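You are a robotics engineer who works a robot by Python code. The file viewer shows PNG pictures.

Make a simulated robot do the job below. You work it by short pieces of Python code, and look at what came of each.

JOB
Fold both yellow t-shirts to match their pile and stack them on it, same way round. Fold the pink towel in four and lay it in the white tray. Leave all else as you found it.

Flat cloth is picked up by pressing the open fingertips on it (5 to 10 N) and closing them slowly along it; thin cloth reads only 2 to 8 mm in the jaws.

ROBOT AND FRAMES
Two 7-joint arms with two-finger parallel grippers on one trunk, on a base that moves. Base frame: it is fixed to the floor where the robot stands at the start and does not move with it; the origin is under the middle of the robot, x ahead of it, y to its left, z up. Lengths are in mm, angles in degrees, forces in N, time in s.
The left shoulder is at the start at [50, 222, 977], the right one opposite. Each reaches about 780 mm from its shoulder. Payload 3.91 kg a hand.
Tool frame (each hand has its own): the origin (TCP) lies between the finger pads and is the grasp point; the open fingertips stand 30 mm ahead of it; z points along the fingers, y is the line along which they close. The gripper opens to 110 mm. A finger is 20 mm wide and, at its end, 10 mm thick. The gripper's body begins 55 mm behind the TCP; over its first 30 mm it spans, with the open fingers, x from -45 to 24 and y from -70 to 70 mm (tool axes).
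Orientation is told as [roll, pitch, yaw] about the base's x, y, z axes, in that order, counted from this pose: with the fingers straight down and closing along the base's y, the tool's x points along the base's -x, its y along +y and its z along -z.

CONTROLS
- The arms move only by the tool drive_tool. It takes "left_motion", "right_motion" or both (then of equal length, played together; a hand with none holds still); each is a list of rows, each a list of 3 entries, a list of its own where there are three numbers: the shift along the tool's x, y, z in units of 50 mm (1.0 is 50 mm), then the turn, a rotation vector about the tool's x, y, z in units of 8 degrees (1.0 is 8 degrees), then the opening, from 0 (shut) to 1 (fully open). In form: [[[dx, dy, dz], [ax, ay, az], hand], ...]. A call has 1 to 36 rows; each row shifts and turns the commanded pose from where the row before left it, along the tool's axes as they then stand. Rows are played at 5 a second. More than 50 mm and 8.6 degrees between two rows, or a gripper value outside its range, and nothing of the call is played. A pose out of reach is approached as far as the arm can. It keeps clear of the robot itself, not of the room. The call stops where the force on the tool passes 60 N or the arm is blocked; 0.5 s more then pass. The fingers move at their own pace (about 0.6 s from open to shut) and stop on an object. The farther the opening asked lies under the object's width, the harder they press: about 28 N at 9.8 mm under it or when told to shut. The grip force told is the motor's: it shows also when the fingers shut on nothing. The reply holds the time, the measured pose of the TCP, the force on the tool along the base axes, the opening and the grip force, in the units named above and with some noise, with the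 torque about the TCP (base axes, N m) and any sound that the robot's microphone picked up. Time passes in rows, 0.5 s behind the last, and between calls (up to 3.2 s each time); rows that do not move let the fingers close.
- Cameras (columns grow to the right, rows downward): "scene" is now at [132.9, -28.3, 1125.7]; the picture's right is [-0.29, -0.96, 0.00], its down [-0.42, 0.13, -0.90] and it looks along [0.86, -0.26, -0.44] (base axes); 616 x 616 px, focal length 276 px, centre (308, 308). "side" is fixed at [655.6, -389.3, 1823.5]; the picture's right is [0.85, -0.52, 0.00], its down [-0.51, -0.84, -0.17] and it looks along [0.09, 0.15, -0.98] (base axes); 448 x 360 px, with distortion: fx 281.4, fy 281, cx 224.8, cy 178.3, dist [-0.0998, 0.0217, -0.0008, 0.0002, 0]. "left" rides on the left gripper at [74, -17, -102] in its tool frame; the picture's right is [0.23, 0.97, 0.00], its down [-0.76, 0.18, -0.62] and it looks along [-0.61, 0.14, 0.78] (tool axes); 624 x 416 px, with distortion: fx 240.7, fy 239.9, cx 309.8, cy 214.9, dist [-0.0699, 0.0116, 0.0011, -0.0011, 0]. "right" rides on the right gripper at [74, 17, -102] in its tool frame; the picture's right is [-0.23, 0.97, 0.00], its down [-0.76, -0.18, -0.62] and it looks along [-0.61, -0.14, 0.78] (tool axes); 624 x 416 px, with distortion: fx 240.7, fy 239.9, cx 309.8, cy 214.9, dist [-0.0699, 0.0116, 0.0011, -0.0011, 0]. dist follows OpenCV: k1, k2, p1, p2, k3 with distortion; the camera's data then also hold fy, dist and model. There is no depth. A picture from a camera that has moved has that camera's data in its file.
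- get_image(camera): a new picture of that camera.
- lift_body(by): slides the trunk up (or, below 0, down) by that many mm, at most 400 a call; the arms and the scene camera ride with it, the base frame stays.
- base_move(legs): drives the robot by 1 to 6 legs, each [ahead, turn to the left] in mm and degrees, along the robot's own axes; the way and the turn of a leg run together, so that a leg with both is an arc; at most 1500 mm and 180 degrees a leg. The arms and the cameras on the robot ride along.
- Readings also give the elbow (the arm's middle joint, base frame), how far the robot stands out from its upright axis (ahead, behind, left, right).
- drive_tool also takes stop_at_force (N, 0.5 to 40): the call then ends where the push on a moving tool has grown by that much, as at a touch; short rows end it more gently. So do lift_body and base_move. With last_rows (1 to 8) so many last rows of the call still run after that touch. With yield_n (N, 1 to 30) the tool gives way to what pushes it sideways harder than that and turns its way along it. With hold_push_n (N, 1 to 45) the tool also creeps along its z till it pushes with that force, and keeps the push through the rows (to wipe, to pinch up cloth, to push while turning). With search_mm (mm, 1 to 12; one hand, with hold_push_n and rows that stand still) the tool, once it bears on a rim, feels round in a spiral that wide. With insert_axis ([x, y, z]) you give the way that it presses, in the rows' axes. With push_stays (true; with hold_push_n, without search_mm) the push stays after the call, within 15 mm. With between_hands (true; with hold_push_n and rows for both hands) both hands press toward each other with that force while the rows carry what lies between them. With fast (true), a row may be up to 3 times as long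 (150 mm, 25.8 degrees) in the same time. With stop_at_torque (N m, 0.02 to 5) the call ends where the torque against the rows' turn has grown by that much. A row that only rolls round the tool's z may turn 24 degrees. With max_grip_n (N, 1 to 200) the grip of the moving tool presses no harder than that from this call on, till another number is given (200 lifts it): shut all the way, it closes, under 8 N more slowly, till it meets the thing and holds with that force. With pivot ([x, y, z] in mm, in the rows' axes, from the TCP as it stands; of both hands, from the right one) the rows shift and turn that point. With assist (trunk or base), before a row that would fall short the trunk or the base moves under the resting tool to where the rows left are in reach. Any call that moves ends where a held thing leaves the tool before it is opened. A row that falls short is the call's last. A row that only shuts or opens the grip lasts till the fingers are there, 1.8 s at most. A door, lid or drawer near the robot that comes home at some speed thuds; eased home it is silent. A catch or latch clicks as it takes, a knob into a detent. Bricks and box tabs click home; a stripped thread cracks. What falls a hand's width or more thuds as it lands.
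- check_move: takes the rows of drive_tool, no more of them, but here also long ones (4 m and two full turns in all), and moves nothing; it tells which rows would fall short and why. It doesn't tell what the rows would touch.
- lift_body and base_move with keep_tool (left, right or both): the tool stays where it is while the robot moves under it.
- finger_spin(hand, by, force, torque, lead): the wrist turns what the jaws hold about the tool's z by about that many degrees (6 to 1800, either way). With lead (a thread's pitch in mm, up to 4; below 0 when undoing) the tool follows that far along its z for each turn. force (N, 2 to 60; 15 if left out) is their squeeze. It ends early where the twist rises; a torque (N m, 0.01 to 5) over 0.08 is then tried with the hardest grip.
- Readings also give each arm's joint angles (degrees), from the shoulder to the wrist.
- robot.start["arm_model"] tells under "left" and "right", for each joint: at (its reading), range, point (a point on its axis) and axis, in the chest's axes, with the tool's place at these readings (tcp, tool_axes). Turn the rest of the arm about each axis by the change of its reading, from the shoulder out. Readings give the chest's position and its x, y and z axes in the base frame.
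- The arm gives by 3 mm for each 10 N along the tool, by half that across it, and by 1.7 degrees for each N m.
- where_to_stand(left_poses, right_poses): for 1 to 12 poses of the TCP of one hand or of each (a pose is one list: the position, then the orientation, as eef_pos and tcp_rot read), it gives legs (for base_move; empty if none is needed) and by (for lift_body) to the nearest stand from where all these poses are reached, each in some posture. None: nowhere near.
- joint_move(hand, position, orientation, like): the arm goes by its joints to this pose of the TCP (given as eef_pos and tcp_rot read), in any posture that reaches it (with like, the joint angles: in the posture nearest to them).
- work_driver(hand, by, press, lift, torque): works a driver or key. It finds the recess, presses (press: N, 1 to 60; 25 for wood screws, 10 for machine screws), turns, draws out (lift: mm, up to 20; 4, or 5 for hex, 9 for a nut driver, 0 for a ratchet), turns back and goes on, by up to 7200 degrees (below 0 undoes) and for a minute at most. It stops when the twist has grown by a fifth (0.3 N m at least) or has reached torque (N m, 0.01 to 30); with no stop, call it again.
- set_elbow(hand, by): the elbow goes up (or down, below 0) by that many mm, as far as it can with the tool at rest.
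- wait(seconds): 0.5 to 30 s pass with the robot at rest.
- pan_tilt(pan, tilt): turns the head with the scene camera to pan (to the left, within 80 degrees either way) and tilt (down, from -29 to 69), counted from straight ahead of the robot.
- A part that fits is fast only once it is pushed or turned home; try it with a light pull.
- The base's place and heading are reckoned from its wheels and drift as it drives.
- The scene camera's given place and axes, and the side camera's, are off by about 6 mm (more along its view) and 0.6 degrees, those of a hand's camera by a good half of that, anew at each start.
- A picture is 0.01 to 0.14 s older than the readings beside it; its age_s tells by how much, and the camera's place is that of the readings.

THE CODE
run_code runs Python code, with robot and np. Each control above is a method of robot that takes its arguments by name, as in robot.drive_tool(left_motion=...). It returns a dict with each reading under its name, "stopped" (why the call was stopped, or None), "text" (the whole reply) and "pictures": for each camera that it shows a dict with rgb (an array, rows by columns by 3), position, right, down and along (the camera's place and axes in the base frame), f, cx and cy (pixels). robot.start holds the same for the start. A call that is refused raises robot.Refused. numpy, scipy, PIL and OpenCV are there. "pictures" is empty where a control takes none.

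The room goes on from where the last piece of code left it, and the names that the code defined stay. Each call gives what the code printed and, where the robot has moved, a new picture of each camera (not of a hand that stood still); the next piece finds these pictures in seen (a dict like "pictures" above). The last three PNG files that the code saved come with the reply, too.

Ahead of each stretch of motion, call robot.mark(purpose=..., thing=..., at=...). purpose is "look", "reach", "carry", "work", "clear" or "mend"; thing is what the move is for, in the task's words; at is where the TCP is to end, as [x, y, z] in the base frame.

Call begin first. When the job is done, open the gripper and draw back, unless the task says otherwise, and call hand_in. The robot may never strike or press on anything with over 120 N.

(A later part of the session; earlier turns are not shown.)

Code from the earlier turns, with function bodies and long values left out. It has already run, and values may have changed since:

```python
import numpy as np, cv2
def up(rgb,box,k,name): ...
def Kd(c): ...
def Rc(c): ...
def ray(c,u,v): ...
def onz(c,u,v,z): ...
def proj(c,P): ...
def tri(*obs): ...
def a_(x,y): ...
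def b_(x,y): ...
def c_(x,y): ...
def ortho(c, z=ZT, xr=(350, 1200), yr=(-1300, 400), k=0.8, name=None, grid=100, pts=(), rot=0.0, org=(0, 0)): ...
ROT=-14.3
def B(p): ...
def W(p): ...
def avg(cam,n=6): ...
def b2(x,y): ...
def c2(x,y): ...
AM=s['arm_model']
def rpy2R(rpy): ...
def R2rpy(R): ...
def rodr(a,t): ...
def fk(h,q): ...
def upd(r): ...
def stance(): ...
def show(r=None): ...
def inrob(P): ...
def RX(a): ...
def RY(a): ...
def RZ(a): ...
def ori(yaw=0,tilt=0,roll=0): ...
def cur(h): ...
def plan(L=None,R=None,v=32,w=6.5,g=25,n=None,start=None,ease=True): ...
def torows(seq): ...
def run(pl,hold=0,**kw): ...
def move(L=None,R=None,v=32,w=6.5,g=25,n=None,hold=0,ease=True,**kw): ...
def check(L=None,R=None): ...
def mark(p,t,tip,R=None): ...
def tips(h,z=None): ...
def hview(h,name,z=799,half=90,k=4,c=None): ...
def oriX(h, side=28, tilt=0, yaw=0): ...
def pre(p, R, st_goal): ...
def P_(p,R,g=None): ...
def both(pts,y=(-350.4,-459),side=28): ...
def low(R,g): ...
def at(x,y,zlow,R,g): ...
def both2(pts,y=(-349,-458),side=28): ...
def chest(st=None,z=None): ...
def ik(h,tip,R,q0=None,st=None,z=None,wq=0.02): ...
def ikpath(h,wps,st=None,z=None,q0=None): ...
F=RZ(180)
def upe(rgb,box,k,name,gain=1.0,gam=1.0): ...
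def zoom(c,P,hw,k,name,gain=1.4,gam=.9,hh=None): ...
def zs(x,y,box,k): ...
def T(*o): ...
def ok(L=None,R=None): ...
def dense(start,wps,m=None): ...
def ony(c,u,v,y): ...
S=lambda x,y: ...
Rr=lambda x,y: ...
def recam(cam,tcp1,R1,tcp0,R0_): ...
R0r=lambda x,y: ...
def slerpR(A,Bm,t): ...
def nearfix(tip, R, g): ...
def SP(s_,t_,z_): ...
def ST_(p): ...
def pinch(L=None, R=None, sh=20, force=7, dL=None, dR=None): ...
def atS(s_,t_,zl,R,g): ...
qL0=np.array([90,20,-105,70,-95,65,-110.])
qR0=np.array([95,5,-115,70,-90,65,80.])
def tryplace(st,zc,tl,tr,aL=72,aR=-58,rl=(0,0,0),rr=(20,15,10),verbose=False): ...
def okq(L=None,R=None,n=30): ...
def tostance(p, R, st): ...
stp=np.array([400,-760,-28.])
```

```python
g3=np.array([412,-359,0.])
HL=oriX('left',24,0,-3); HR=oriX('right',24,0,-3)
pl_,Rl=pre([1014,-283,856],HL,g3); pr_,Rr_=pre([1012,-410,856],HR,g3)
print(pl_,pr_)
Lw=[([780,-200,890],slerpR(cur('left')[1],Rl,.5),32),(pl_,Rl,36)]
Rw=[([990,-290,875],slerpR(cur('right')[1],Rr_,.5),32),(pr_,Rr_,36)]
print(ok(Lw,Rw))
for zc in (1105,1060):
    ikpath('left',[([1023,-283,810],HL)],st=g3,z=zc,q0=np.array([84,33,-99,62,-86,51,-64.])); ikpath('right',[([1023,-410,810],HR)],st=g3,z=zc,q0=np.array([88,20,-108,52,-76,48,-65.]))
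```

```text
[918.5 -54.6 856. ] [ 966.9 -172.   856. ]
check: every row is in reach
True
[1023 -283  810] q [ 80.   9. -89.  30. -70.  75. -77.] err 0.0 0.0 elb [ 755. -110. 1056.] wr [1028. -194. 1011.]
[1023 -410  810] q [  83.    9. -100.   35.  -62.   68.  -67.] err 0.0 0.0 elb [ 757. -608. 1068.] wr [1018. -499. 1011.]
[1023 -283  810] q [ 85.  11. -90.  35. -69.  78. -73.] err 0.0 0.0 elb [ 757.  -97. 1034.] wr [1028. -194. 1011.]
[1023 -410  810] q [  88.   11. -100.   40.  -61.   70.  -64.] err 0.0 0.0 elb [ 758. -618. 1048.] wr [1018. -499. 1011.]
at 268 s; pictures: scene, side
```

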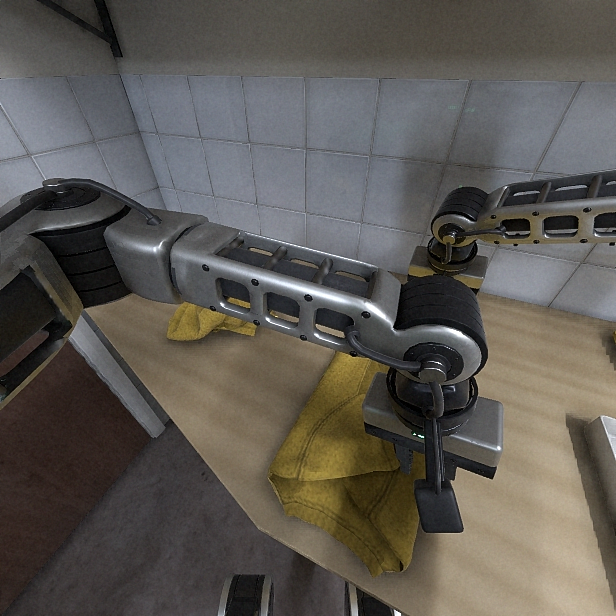

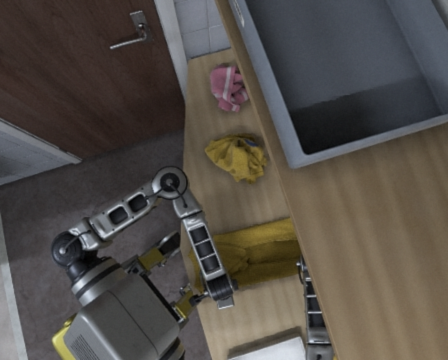

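```python
mark('reach','yellow t-shirt',[1020,-410,810],HR)
r=robot.base_move(legs=[[17,-23.3]]); upd(r); show(r)
c=avg('scene',4); ortho(c,808,(520,1120),(-620,0),1.5,'/tmp/o.png',grid=50,rot=ROT)
Lw=[([800,-330,890],slerpR(cur('left')[1],HL,.5),32),([1012,-280,856],HL,36)]
Rw=[([1000,-500,868],slerpR(cur('right')[1],HR,.6),33),([1012,-408,856],HR,36)]
if not r['stopped'] and ok(Lw,Rw):
    r=move(Lw,Rw,v=42,w=7.5)
    cl=hview('left','/tmp/z1.png',z=810,half=80,k=5); cr=hview('right','/tmp/z2.png',z=810,half=80,k=5)
    c=avg('scene',6); ortho(c,808,(520,1120),(-620,0),1.5,'/tmp/o.png',grid=50,rot=ROT)
```

```text
t 269.5 stop None stance [ 411.3 -363.6   -0.1] chest z 1104.9
  left p [ 661.2 -490.1  895.3] rpyB [-13.9  -0.2 -28.3] F [1.3 0.4 0. ] gap 29.3 gf 0.0 elb [ 757.  -172.4 1106. ] q [  90.   -2.  -95.  107.  -89.   71. -100.]
  right p [ 957.3 -608.3  887.5] rpyB [  4.1  20.2 153.3] F [ 2.6 -0.5  1.1] gap 30.2 gf 0.1 elb [ 703.2 -746.4 1166. ] q [ 107.   36. -122.   89.  -97.   68.   82.]
check: every row is in reach
t 273.5 stop None stance [ 411.3 -363.6   -0.1] chest z 1103.9
  left p [1012.3 -268.1  883. ] rpyB [ 0.3 24.1 87.2] F [-1.3  0.9 -0.8] gap 35.1 gf 0.1 elb [ 751.7  -78.8 1080. ] q [ 85.  16. -91.  42. -69.  76. -70.]
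  right p [1011.1 -420.8  882.9] rpyB [ -0.1  23.9 -93. ] F [ 0.9 -3.5 -1.1] gap 36.3 gf 0.1 elb [ 754.5 -632.2 1089. ] q [ 88.  13. -96.  45. -66.  70. -60.]
  tip left [1011.5 -280.3  855.6] err [-0.5 -0.3 -0.4] ang 0.3 rows 18
  tip right [1011.6 -408.7  855.5] err [-0.4 -0.7 -0.5] ang 0.1 rows 18
["left joints allow a turn about the tool's z of: [100.0, -250.0]", "right joints allow a turn about the tool's z of: [240.0, -110.0]", 'stops so far: 1']
at 273 s; pictures: scene, right, left, side, z1.png, z2.png, o.png
```

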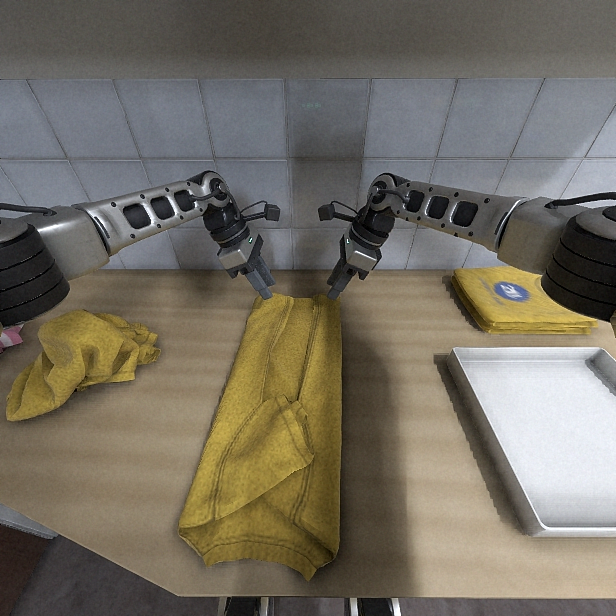

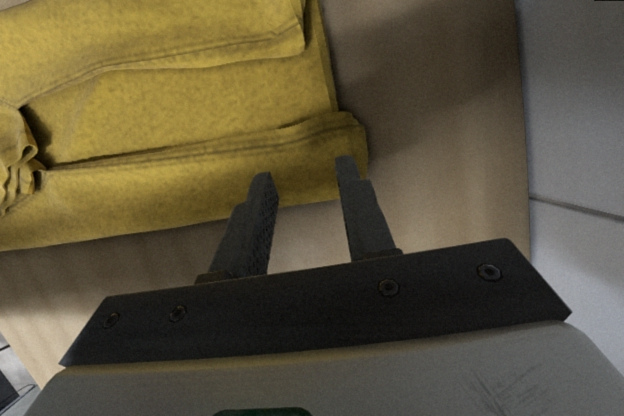

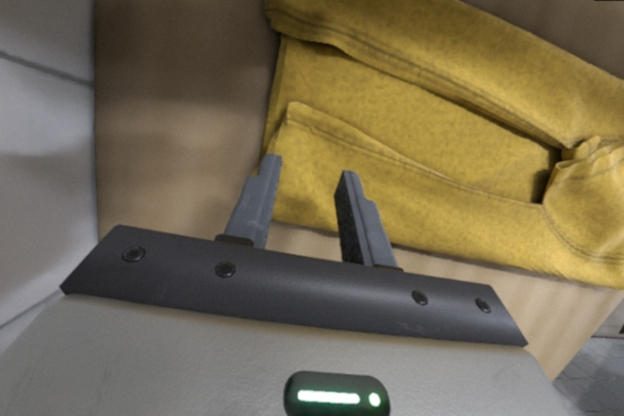

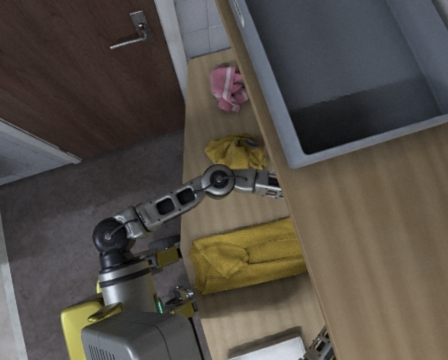

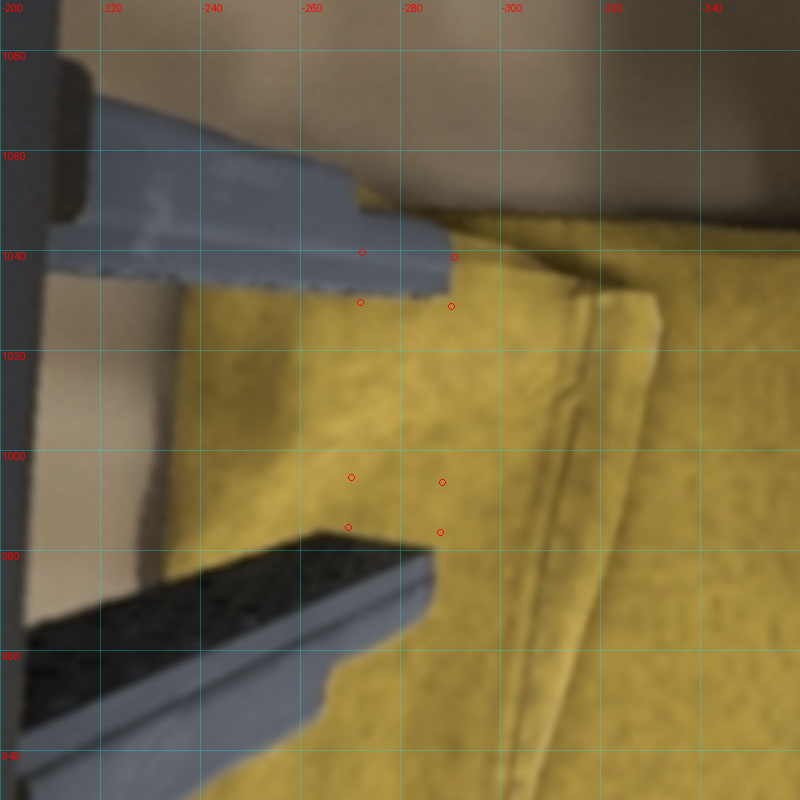

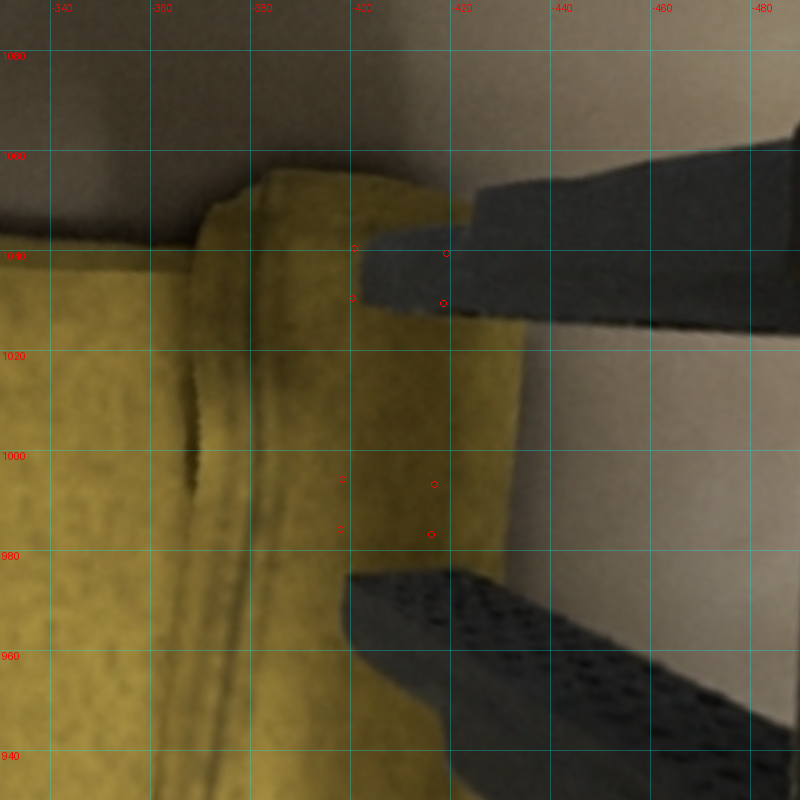

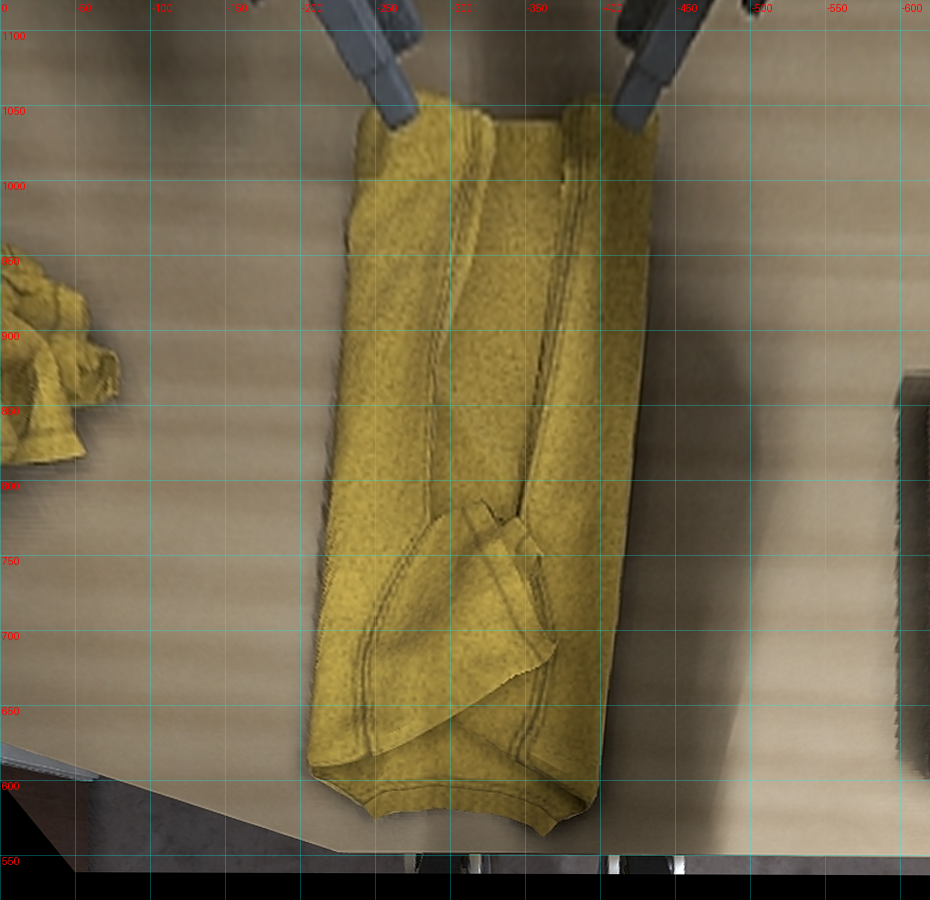

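```python
O=np.array([572,-300.]); TH=-4.8
sdir=RZ(-3)@np.array([1.,0,0])
mark('work','yellow t-shirt',[1000,-398,808],HR)
r=pinch((1019,-279,807,HL,36),(1016,-398,806,HR,36),sh=16,force=8,dL=-sdir,dR=-sdir)
```

```text
t 274.7 stop None stance [ 411.3 -363.6   -0.1] chest z 1104.0
  left p [1020.2 -267.1  843.3] rpyB [-0.4 24.1 86.9] F [0.9 1.5 1.4] gap 35.1 gf 0.1 elb [ 753.5  -97.9 1060. ] q [ 81.  12. -91.  34. -69.  74. -75.]
  right p [1016.1 -409.6  842.3] rpyB [ -0.1  23.9 -93. ] F [-0.2 -2.9 -0.6] gap 36.3 gf 0.0 elb [ 754.4 -607.5 1066. ] q [ 83.   8. -96.  37. -66.  68. -64.]
  tip left [1019.7 -279.3  815.9] err [ 0.7 -0.3  0.8] ang 0.4 rows 4
  tip right [1016.6 -397.5  814.9] err [0.6 0.5 0.8] ang 0.1 rows 4
["left joints allow a turn about the tool's z of: [90.0, -250.0]", "right joints allow a turn about the tool's z of: [240.0, -110.0]", 'stops so far: 1']
t 276.3 stop None stance [ 411.3 -363.6   -0.1] chest z 1104.0
  left p [1019.4 -267.7  837.7] rpyB [-0.4 23.7 86.9] F [1.4 1.2 8.3] gap 35.1 gf 0.1 elb [ 753.3 -101.1 1057. ] q [ 81.  11. -91.  33. -70.  74. -76.]
  right p [1015.4 -409.   836.7] rpyB [  0.7  24.1 -93. ] F [ 1.2 -3.7  7.1] gap 36.3 gf 0.0 elb [ 754.9 -609.4 1062. ] q [ 82.   9. -97.  38. -67.  67. -64.]
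  tip left [1019.  -279.8  810.2] err [-0.  -0.8 -0.8] ang 0.5 rows 6
  tip right [1016.4 -396.8  809.3] err [ 0.4  1.2 -0.8] ang 0.7 rows 6
['left_mean force: [1.44, 0.37, 5.87]', 'right_mean force: [-0.13, -3.65, 7.09]', "left joints allow a turn about the tool's z of: [90.0, -250.0]", "right joints allow a turn about the tool's z of: [240.0, -110.0]", 'stops so far: 1']
t 278.7 stop None stance [ 411.3 -363.6   -0.1] chest z 1104.0
  left p [1004.3 -268.1  837.5] rpyB [-0.6 24.2 86.7] F [4.  1.1 8.4] gap 4.4 gf 3.8 elb [ 748.3  -73.4 1057. ] q [ 81.  17. -92.  44. -70.  71. -70.]
  right p [1000.6 -407.1  837.3] rpyB [  1.   24.7 -92.9] F [ 4.1 -2.9  7.8] gap 8.4 gf 9.2 elb [ 751.6 -633.  1065. ] q [ 83.  13. -97.  48. -68.  64. -59.]
  tip left [1004.  -280.4  810.1] err [ 1.  -1.5 -0.1] ang 0.5 rows 11
  tip right [1001.8 -394.6  810. ] err [1.4 1.4 0.7] ang 0.7 rows 11
['left_mean force: [4.09, -0.01, 8.36]', 'right_mean force: [3.39, -3.89, 7.8]', "left joints allow a turn about the tool's z of: [100.0, -250.0]", "right joints allow a turn about the tool's z of: [240.0, -110.0]", 'stops so far: 1']
at 279 s; pictures: scene, right, left, side
```

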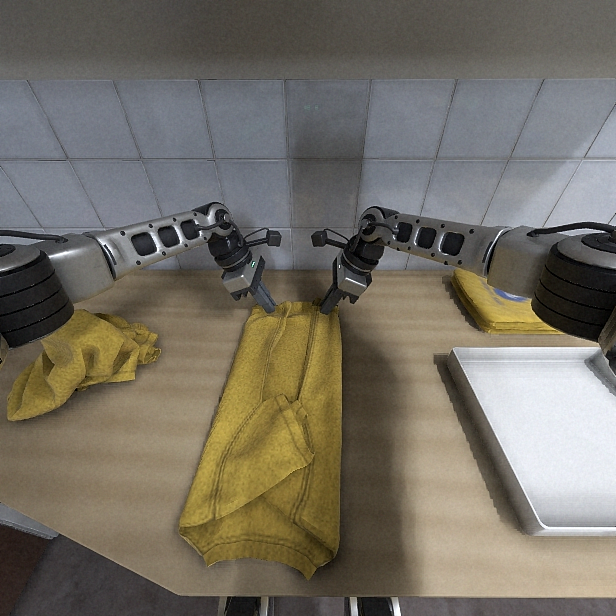

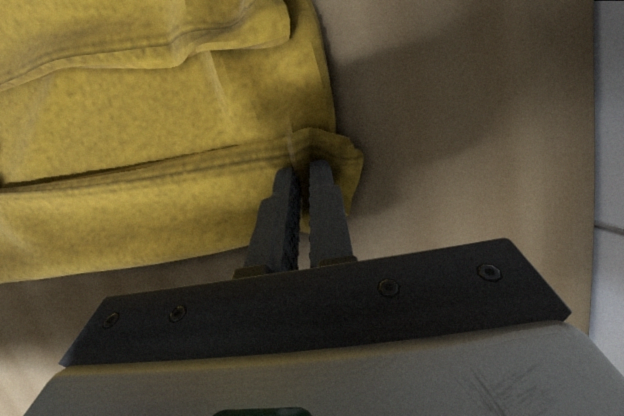

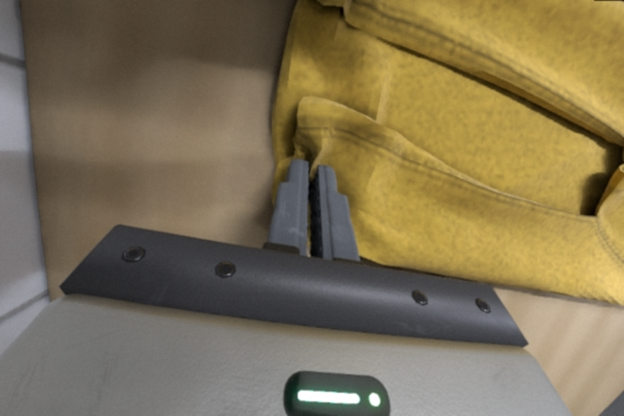

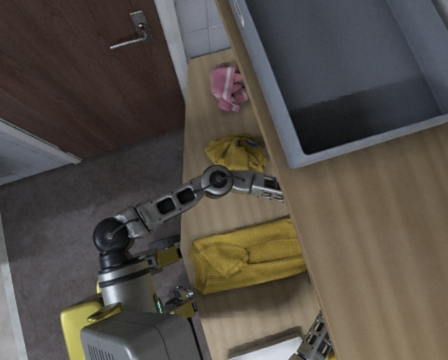

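```python
sL,tL=ST_(cur('left')[0]); sR,tR=ST_(cur('right')[0]); print(sL,tL,sR,tR)
HL=oriX('left',24,0,TH); HR=oriX('right',24,0,TH)
Lw=[(SP(sL-6,tL+1,850),HL,0),(SP(sL-42,tL+2,920),oriX('left',24,8,TH),0)]
Rw=[(SP(sR-6,tR-1,850),HR,0),(SP(sR-42,tR-2,920),oriX('right',24,8,TH),0)]
if ok(Lw,Rw):
    mark('work','yellow t-shirt',SP(45,tR,830),HR)
    r=move(Lw,Rw,v=18)
    c=avg('scene',4); upe(c['rgb'],(200,200,400,420),4,'/tmp/z1.png',1.4,1.0)
```

```text
428.8013099700298 55.646634014010026 436.20854897395725 -58.26544365062012
check: every row is in reach
t 282.1 stop None stance [ 411.3 -363.6   -0.1] chest z 1103.9
  left p [ 959.6 -262.6  942. ] rpyB [-8.  23.4 82.1] F [ 1.1  1.2 -0.9] gap 2.7 gf 28.2 elb [ 724.     1.9 1111. ] q [ 92.  32. -90.  76. -75.  70. -54.]
  right p [ 954.3 -404.5  942.9] rpyB [  8.1  23.2 -91.5] F [ 0.4 -2.4 -2.6] gap 7.2 gf 6.2 elb [ 735.4 -694.9 1134.9] q [ 97.  26. -99.  79. -75.  62. -36.]
  tip left [ 962.1 -274.9  914.7] err [-0.2  0.  -5.3] ang 0.8 rows 8
  tip right [ 958.8 -392.9  915.6] err [-1.   0.1 -4.4] ang 0.8 rows 8
["left joints allow a turn about the tool's z of: [110.0, -250.0]", "right joints allow a turn about the tool's z of: [230.0, -130.0]", 'stops so far: 1']
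at 282 s; pictures: scene, right, left, side, z1.png
```

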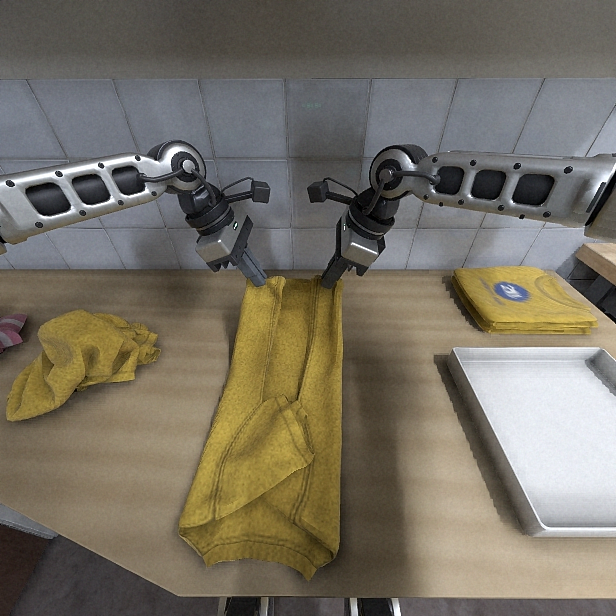

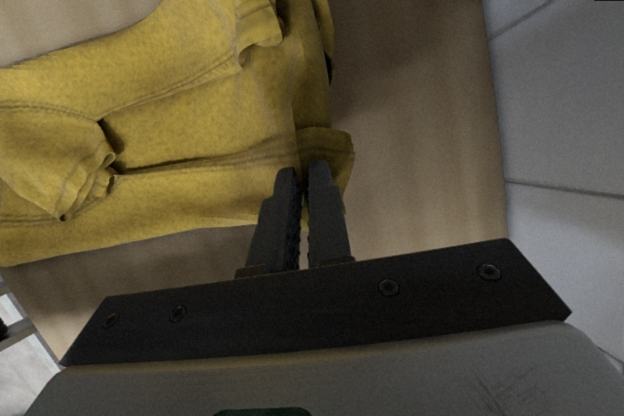

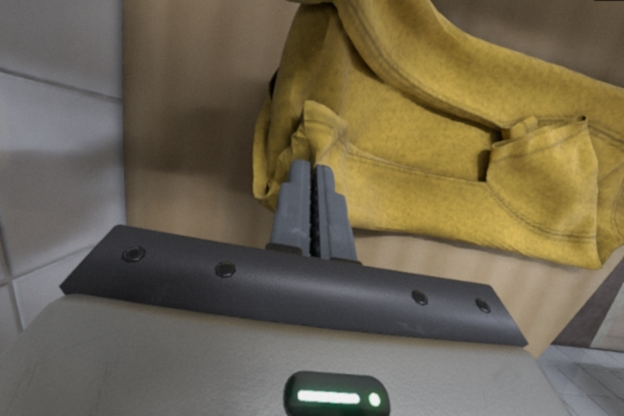

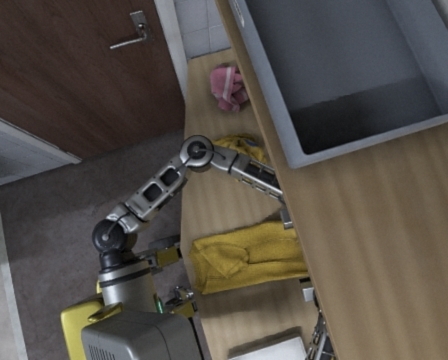

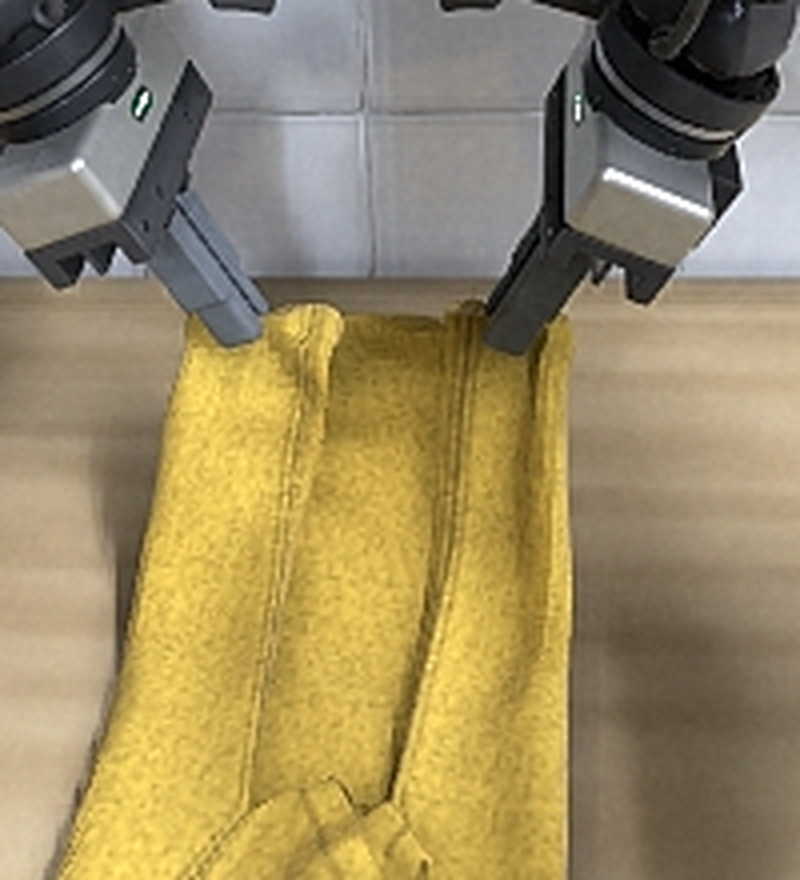

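```python
r=robot.base_move(legs=[[-282,3.0]]); upd(r); show(r)
print(ST_(cur('left')[0]),ST_(cur('right')[0]))
c=avg('scene',4); ortho(c,812,(480,1000),(-560,-80),1.8,'/tmp/o.png',grid=50,rot=ROT)
```

```text
t 284.6 stop None stance [ 138.1 -368.5    2.9] chest z 1103.9
  left p [ 677.5 -239.5  942.5] rpyB [-7.9 23.3 85.1] F [1.2 0.  0.5] gap 2.7 gf 28.1 elb [ 428.3   12.2 1111. ] q [ 92.  32. -90.  76. -74.  71. -54.]
  right p [ 680.1 -380.8  942.8] rpyB [  8.   23.3 -88.5] F [-1.2 -1.8 -1.1] gap 7.2 gf 5.9 elb [ 477.3 -682.2 1134. ] q [ 97.  25. -99.  79. -75.  62. -36.]
[104.2  57.4] [117.4 -59.3]
at 285 s; pictures: scene, right, left, side, o.png
```

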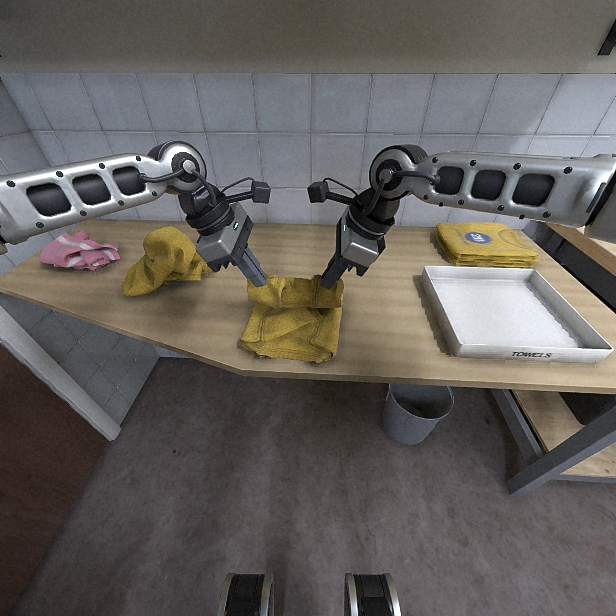

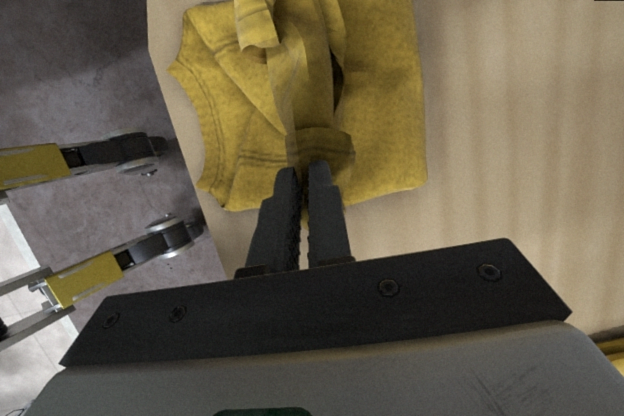

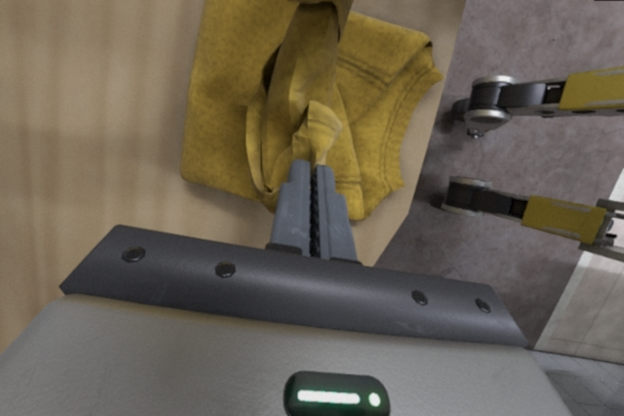

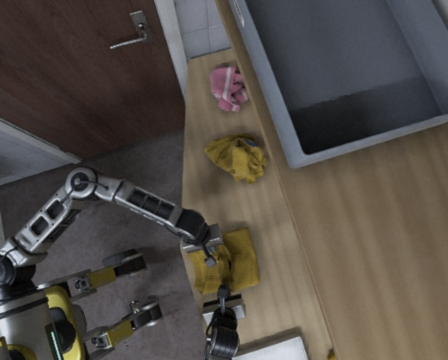

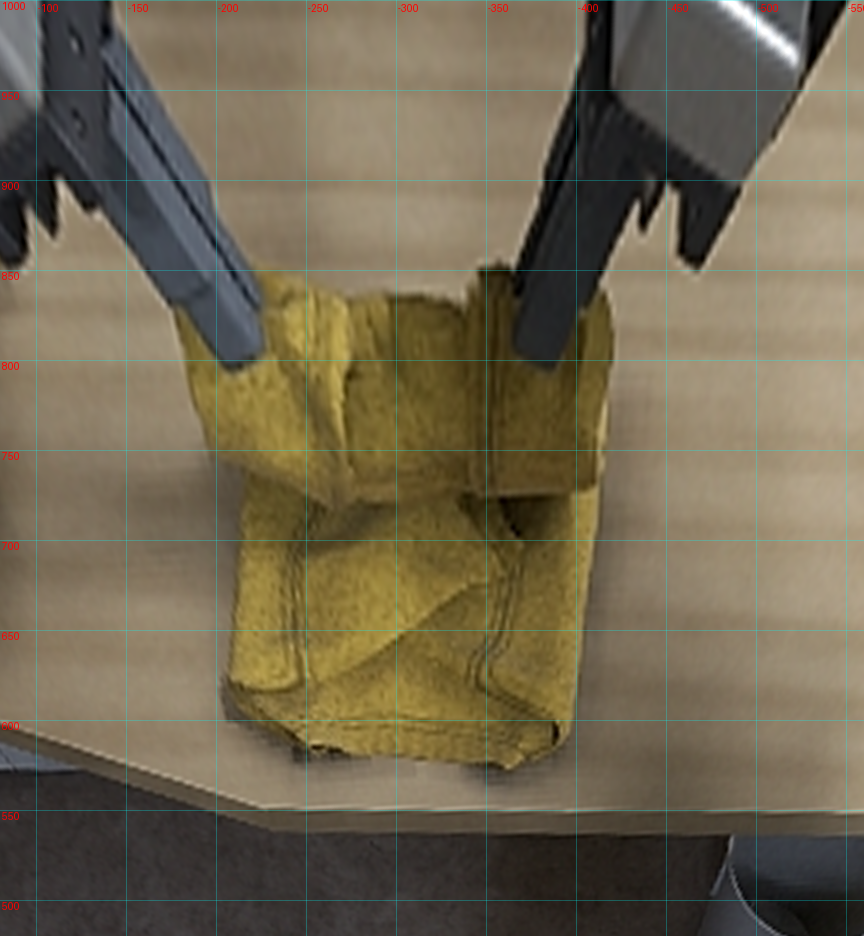

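```python
a,tl_=ST_(cur('left')[0]); b,tr_=ST_(cur('right')[0])
Lw=[(SP(76,57,885),oriX('left',24,22,TH),0),(SP(57,57,836),oriX('left',24,36,TH),0)]
Rw=[(SP(76,-59,885),oriX('right',24,22,TH),0),(SP(52,-59,836),oriX('right',24,36,TH),0)]
if ok(Lw,Rw):
    r=move(Lw,Rw,v=16)
    cl=avg('left',4); cr=avg('right',4); c=avg('scene',6)
    ortho(cl,812,(540,880),(-450,-150),2.5,'/tmp/z1.png',grid=50,rot=ROT)
    ortho(cr,812,(540,880),(-450,-150),2.5,'/tmp/z2.png',grid=50,rot=ROT)
    upe(c['rgb'],(215,260,375,380),6,'/tmp/z3.png',1.4,1.0)
```

```text
check: every row is in reach
t 291.1 stop None stance [ 134.5 -365.3    3. ] chest z 1103.8
  left p [ 618.9 -234.6  858.5] rpyB [-38.5  19.3  70.5] F [ 1.9  1.2 -0.6] gap 2.7 gf 28.5 elb [ 363.7   83.4 1061. ] q [  79.   50.  -97.  111. -121.   39.  -33.]
  right p [ 601.7 -374.2  858.1] rpyB [ 38.1  19.1 -80.3] F [-1.8 -2.3  0.2] gap 7.0 gf 5.3 elb [ 467.  -710.7 1101. ] q [  91.   31. -112.  115. -143.   53.   18.]
  tip left [ 633.9 -248.1  836.3] err [ 0.4 -0.2  0.3] ang 0.1 rows 9
  tip right [ 618.6 -363.4  835.8] err [-0.3 -0.3 -0.2] ang 0.4 rows 9
["left joints allow a turn about the tool's z of: [200.0, -270.0]", "right joints allow a turn about the tool's z of: [210.0, -230.0]", 'stops so far: 1']
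at 291 s; pictures: scene, right, left, side, z1.png, z2.png, z3.png
```

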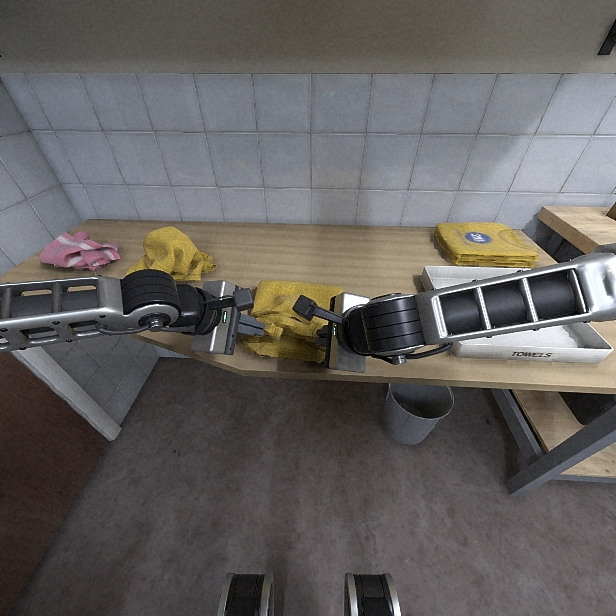

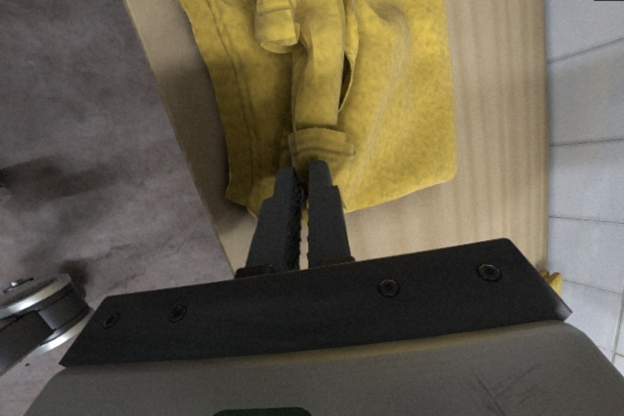

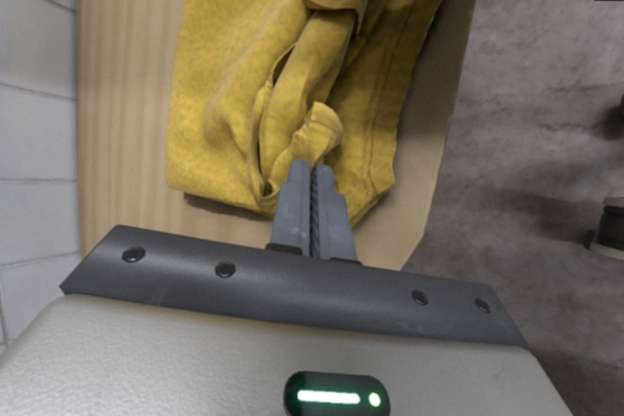

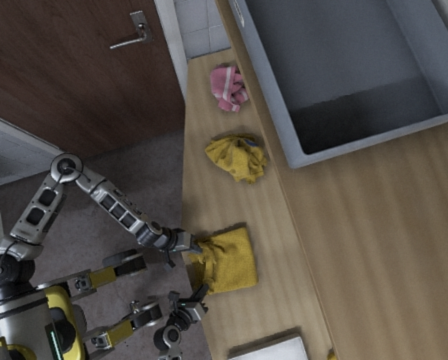

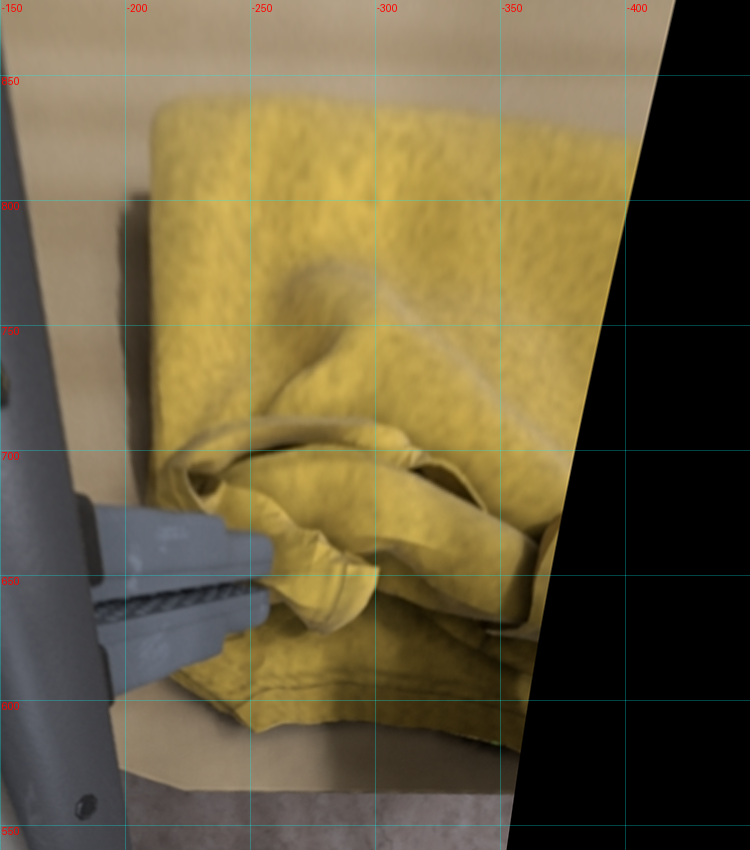

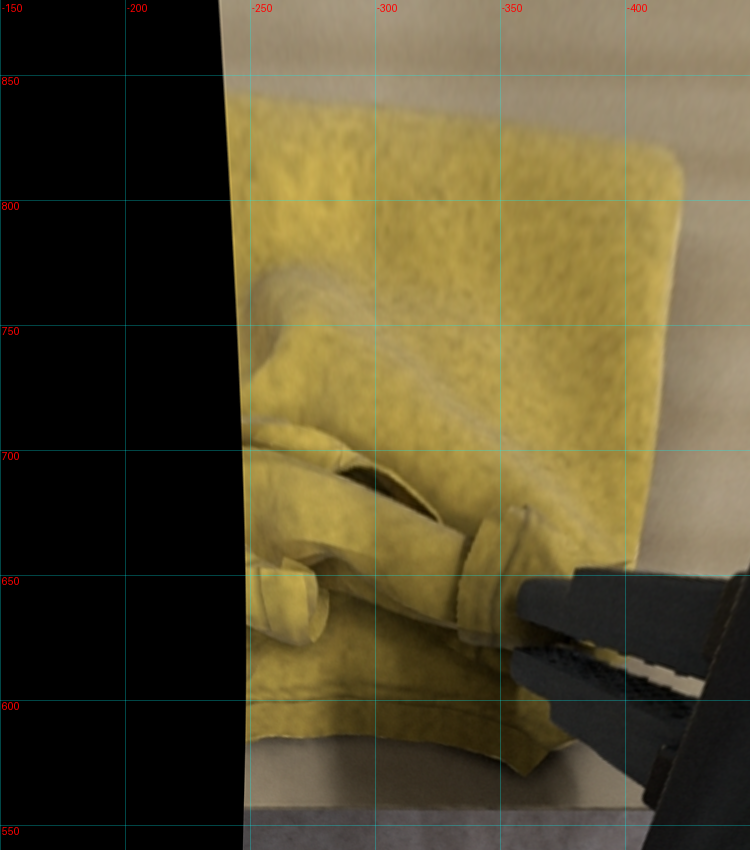

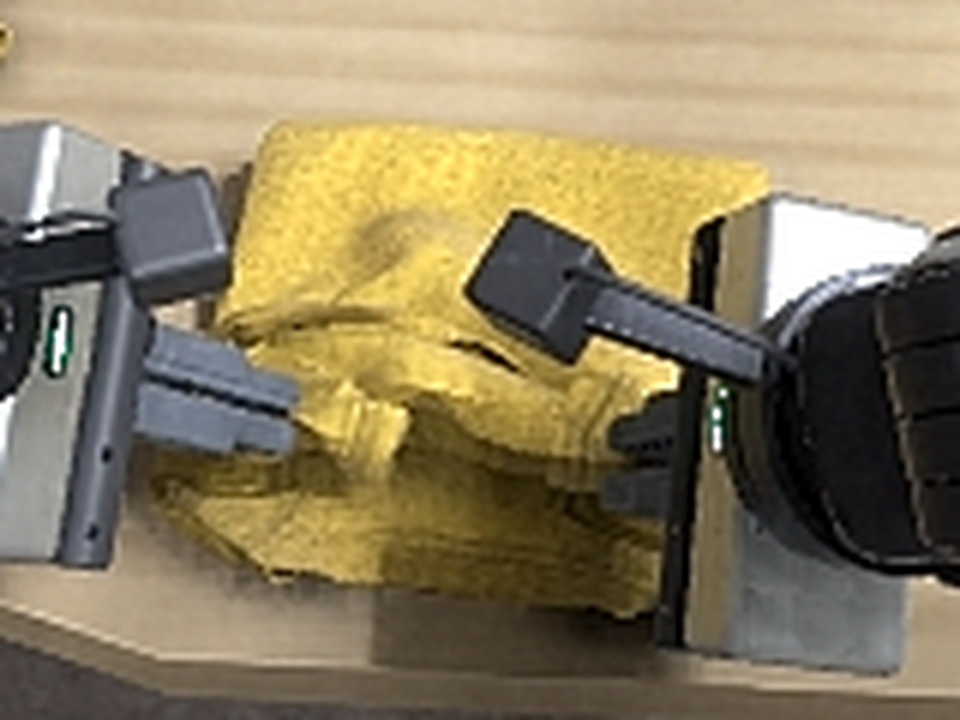

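```python
def sweepH(h,t_,pts):
    return [atS(s_,t_,z_,oriX(h,sd,tl,TH),g_) for s_,z_,sd,tl,g_ in pts]
Lw=sweepH('left',60,[(66,830,20,22,30),(100,828,13,4,64),(98,818,12,-2,64),(30,817,12,-2,56),(-18,816,12,-2,50),(-22,850,12,4,40)])
Rw=sweepH('right',-60,[(62,830,20,22,34),(86,828,13,4,64),(84,818,12,-2,64),(24,817,12,-2,56),(-22,816,12,-2,50),(-26,850,12,4,40)])
if ok(Lw,Rw):
    mark('work','yellow t-shirt',Rw[-1][0],Rw[-1][1])
    r=move(Lw,Rw,v=16,g=16)
    cl=avg('left',4); cr=avg('right',4); c=avg('scene',6)
    ortho(cl,818,(520,880),(-450,-150),2.5,'/tmp/z1.png',grid=50,rot=ROT)
    ortho(cr,818,(520,880),(-450,-150),2.5,'/tmp/z2.png',grid=50,rot=ROT)
    upe(c['rgb'],(215,260,375,380),6,'/tmp/z3.png',1.4,1.0)
```

```text
check: every row is in reach
t 295.0 stop None stance [ 134.5 -365.3    3. ] chest z 1103.4
  left p [ 555.8 -230.9  882.7] rpyB [-2.8 13.  85.6] F [ 5.2  5.9 -2. ] gap 41.6 gf 0.0 elb [ 397.    53.7 1108. ] q [ 92.  42. -99. 107. -86.  70. -34.]
  right p [ 537.7 -364.5  883.1] rpyB [  5.1  13.2 -93.4] F [-3.1 -5.6 -2.1] gap 39.0 gf 0.0 elb [ 474.6 -679.8 1151. ] q [ 101.   25. -110.  110.  -91.   60.    1.]
  tip left [ 556.8 -237.7  853.5] err [ 1.7  0.7 -0.7] ang 1.9 rows 17
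  tip right [ 540.8 -357.8  854. ] err [-0.3 -0.2 -0.2] ang 1.6 rows 17
["left joints allow a turn about the tool's z of: [140.0, -200.0]", "right joints allow a turn about the tool's z of: [170.0, -170.0]", 'stops so far: 1']
at 296 s; pictures: scene, right, left, side, z1.png, z2.png, z3.png
```

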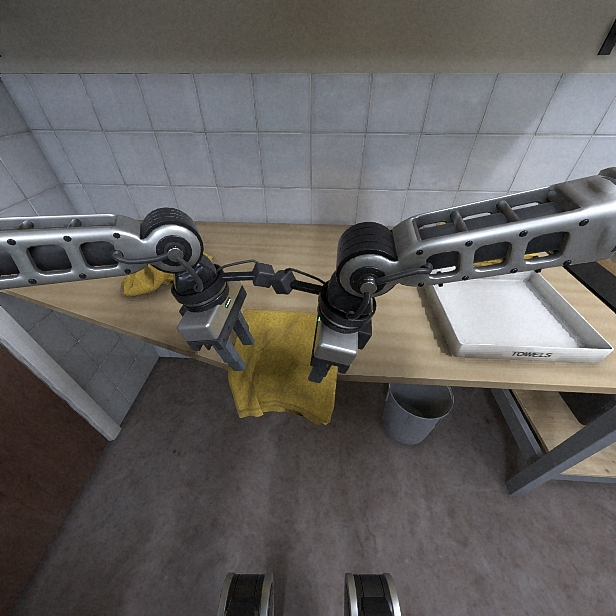

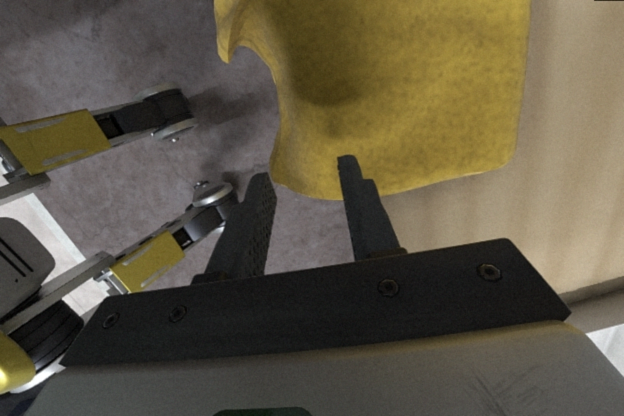

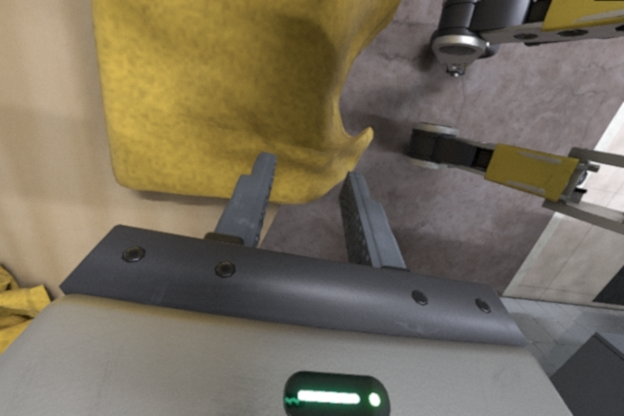

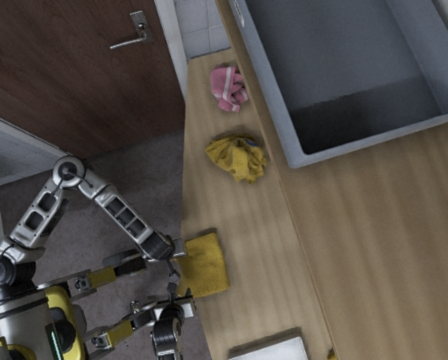

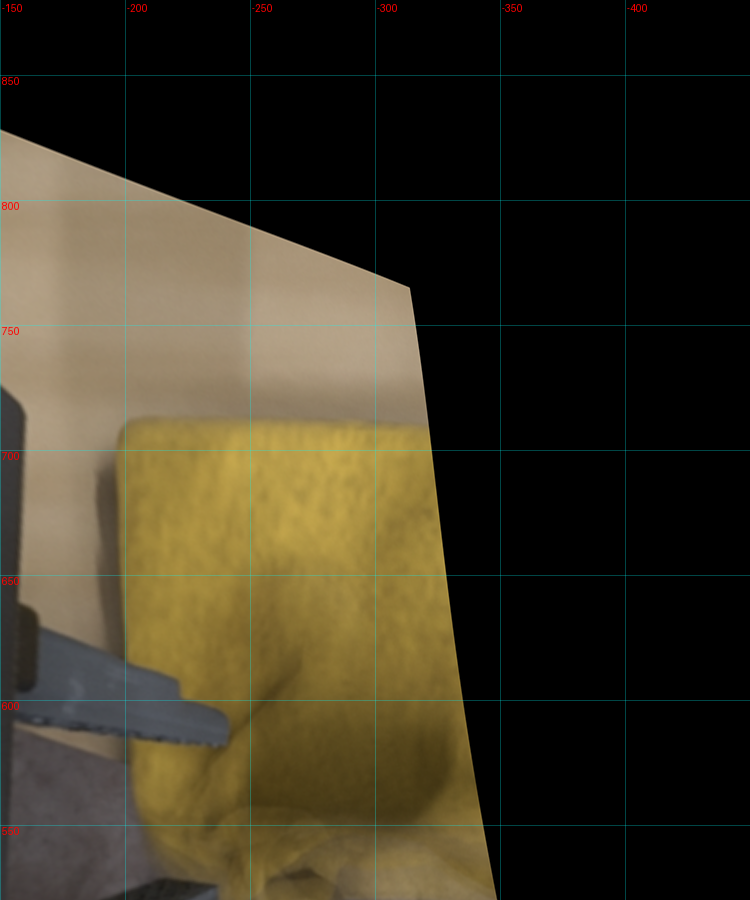

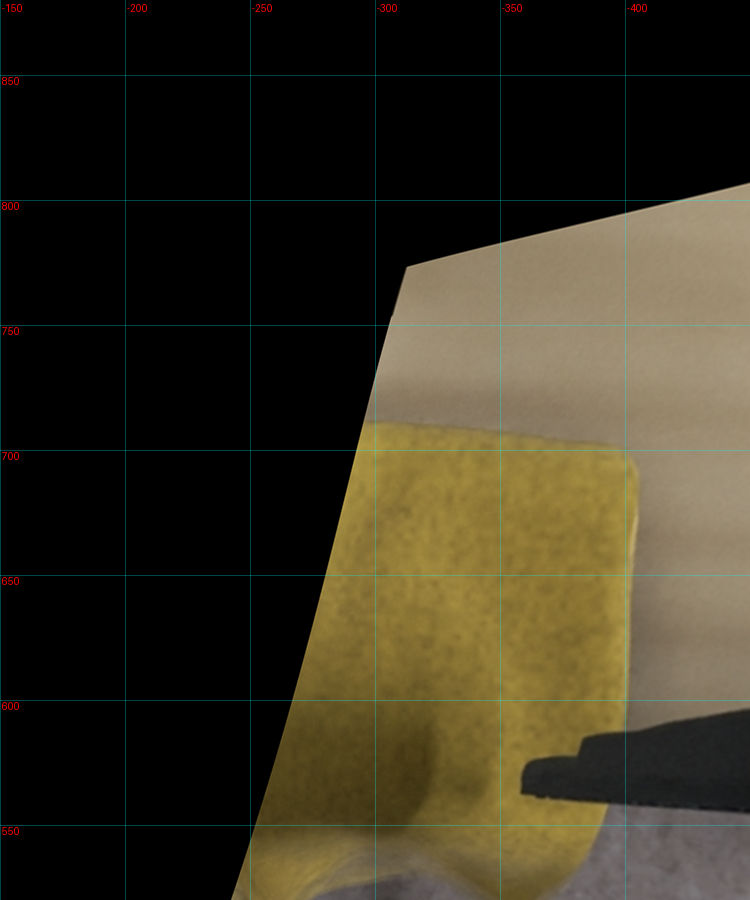

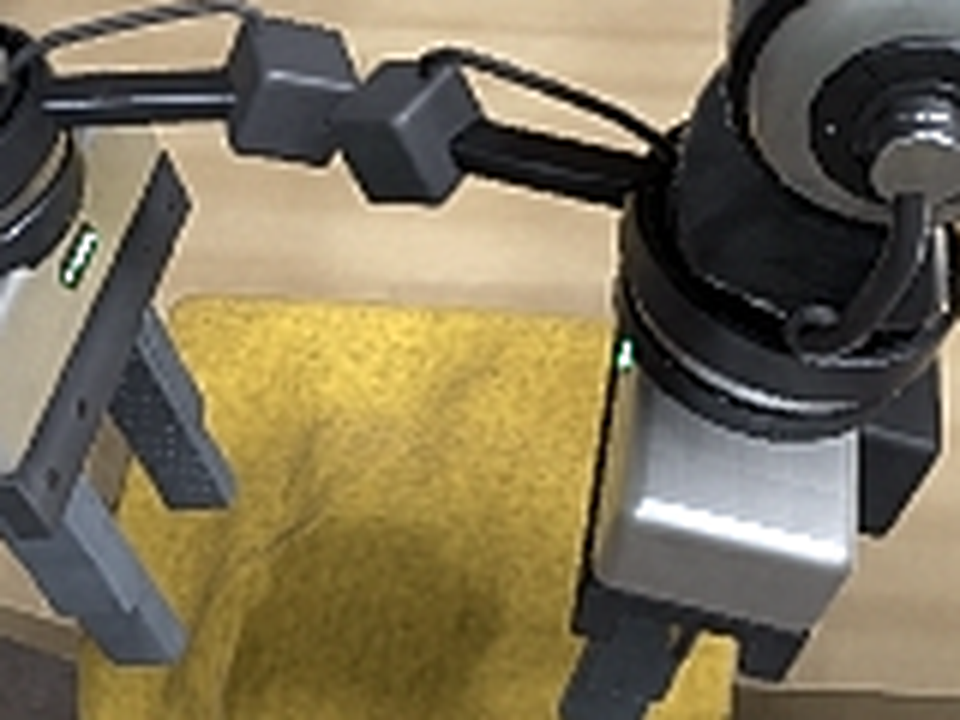

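```python
c=avg('scene',10)
upe(c['rgb'],(215,300,355,440),7,'/tmp/z1.png',1.6,1.0)
for u,v in ((240,417),(262,415),(300,413),(326,425),(334,400),(229,372)):
    d=ray(c,u,v); o=np.array(c['position']); d=np.array(d).ravel()
    ob=B(o); db=B(o+d*100)-ob
    print((u,v),[ (ob+db*(x-ob[0])/db[0]).round() for x in (520,535)])
for u,v in ((228,55),(272,178)): print('R',[B(onz(cr,u,v,z)).round() for z in (800,780,760,740)])
```

```text
(240, 417) [array([ 520., -211.,  694.]), array([ 535., -203.,  663.])]
(262, 415) [array([ 520., -257.,  706.]), array([ 535., -251.,  676.])]
(300, 413) [array([ 520., -332.,  722.]), array([ 535., -331.,  692.])]
(326, 425) [array([ 520., -384.,  677.]), array([ 535., -385.,  645.])]
(334, 400) [array([ 520., -394.,  775.]), array([ 535., -396.,  749.])]
(229, 372) [array([ 520., -219.,  847.]), array([ 535., -211.,  825.])]
R [array([ 509., -267.,  800.]), array([ 505., -262.,  780.]), array([ 501., -257.,  760.]), array([ 497., -252.,  740.])]
R [array([ 507., -363.,  800.]), array([ 503., -367.,  780.]), array([ 498., -372.,  760.]), array([ 494., -377.,  740.])]
at 298 s; pictures: z1.png
```

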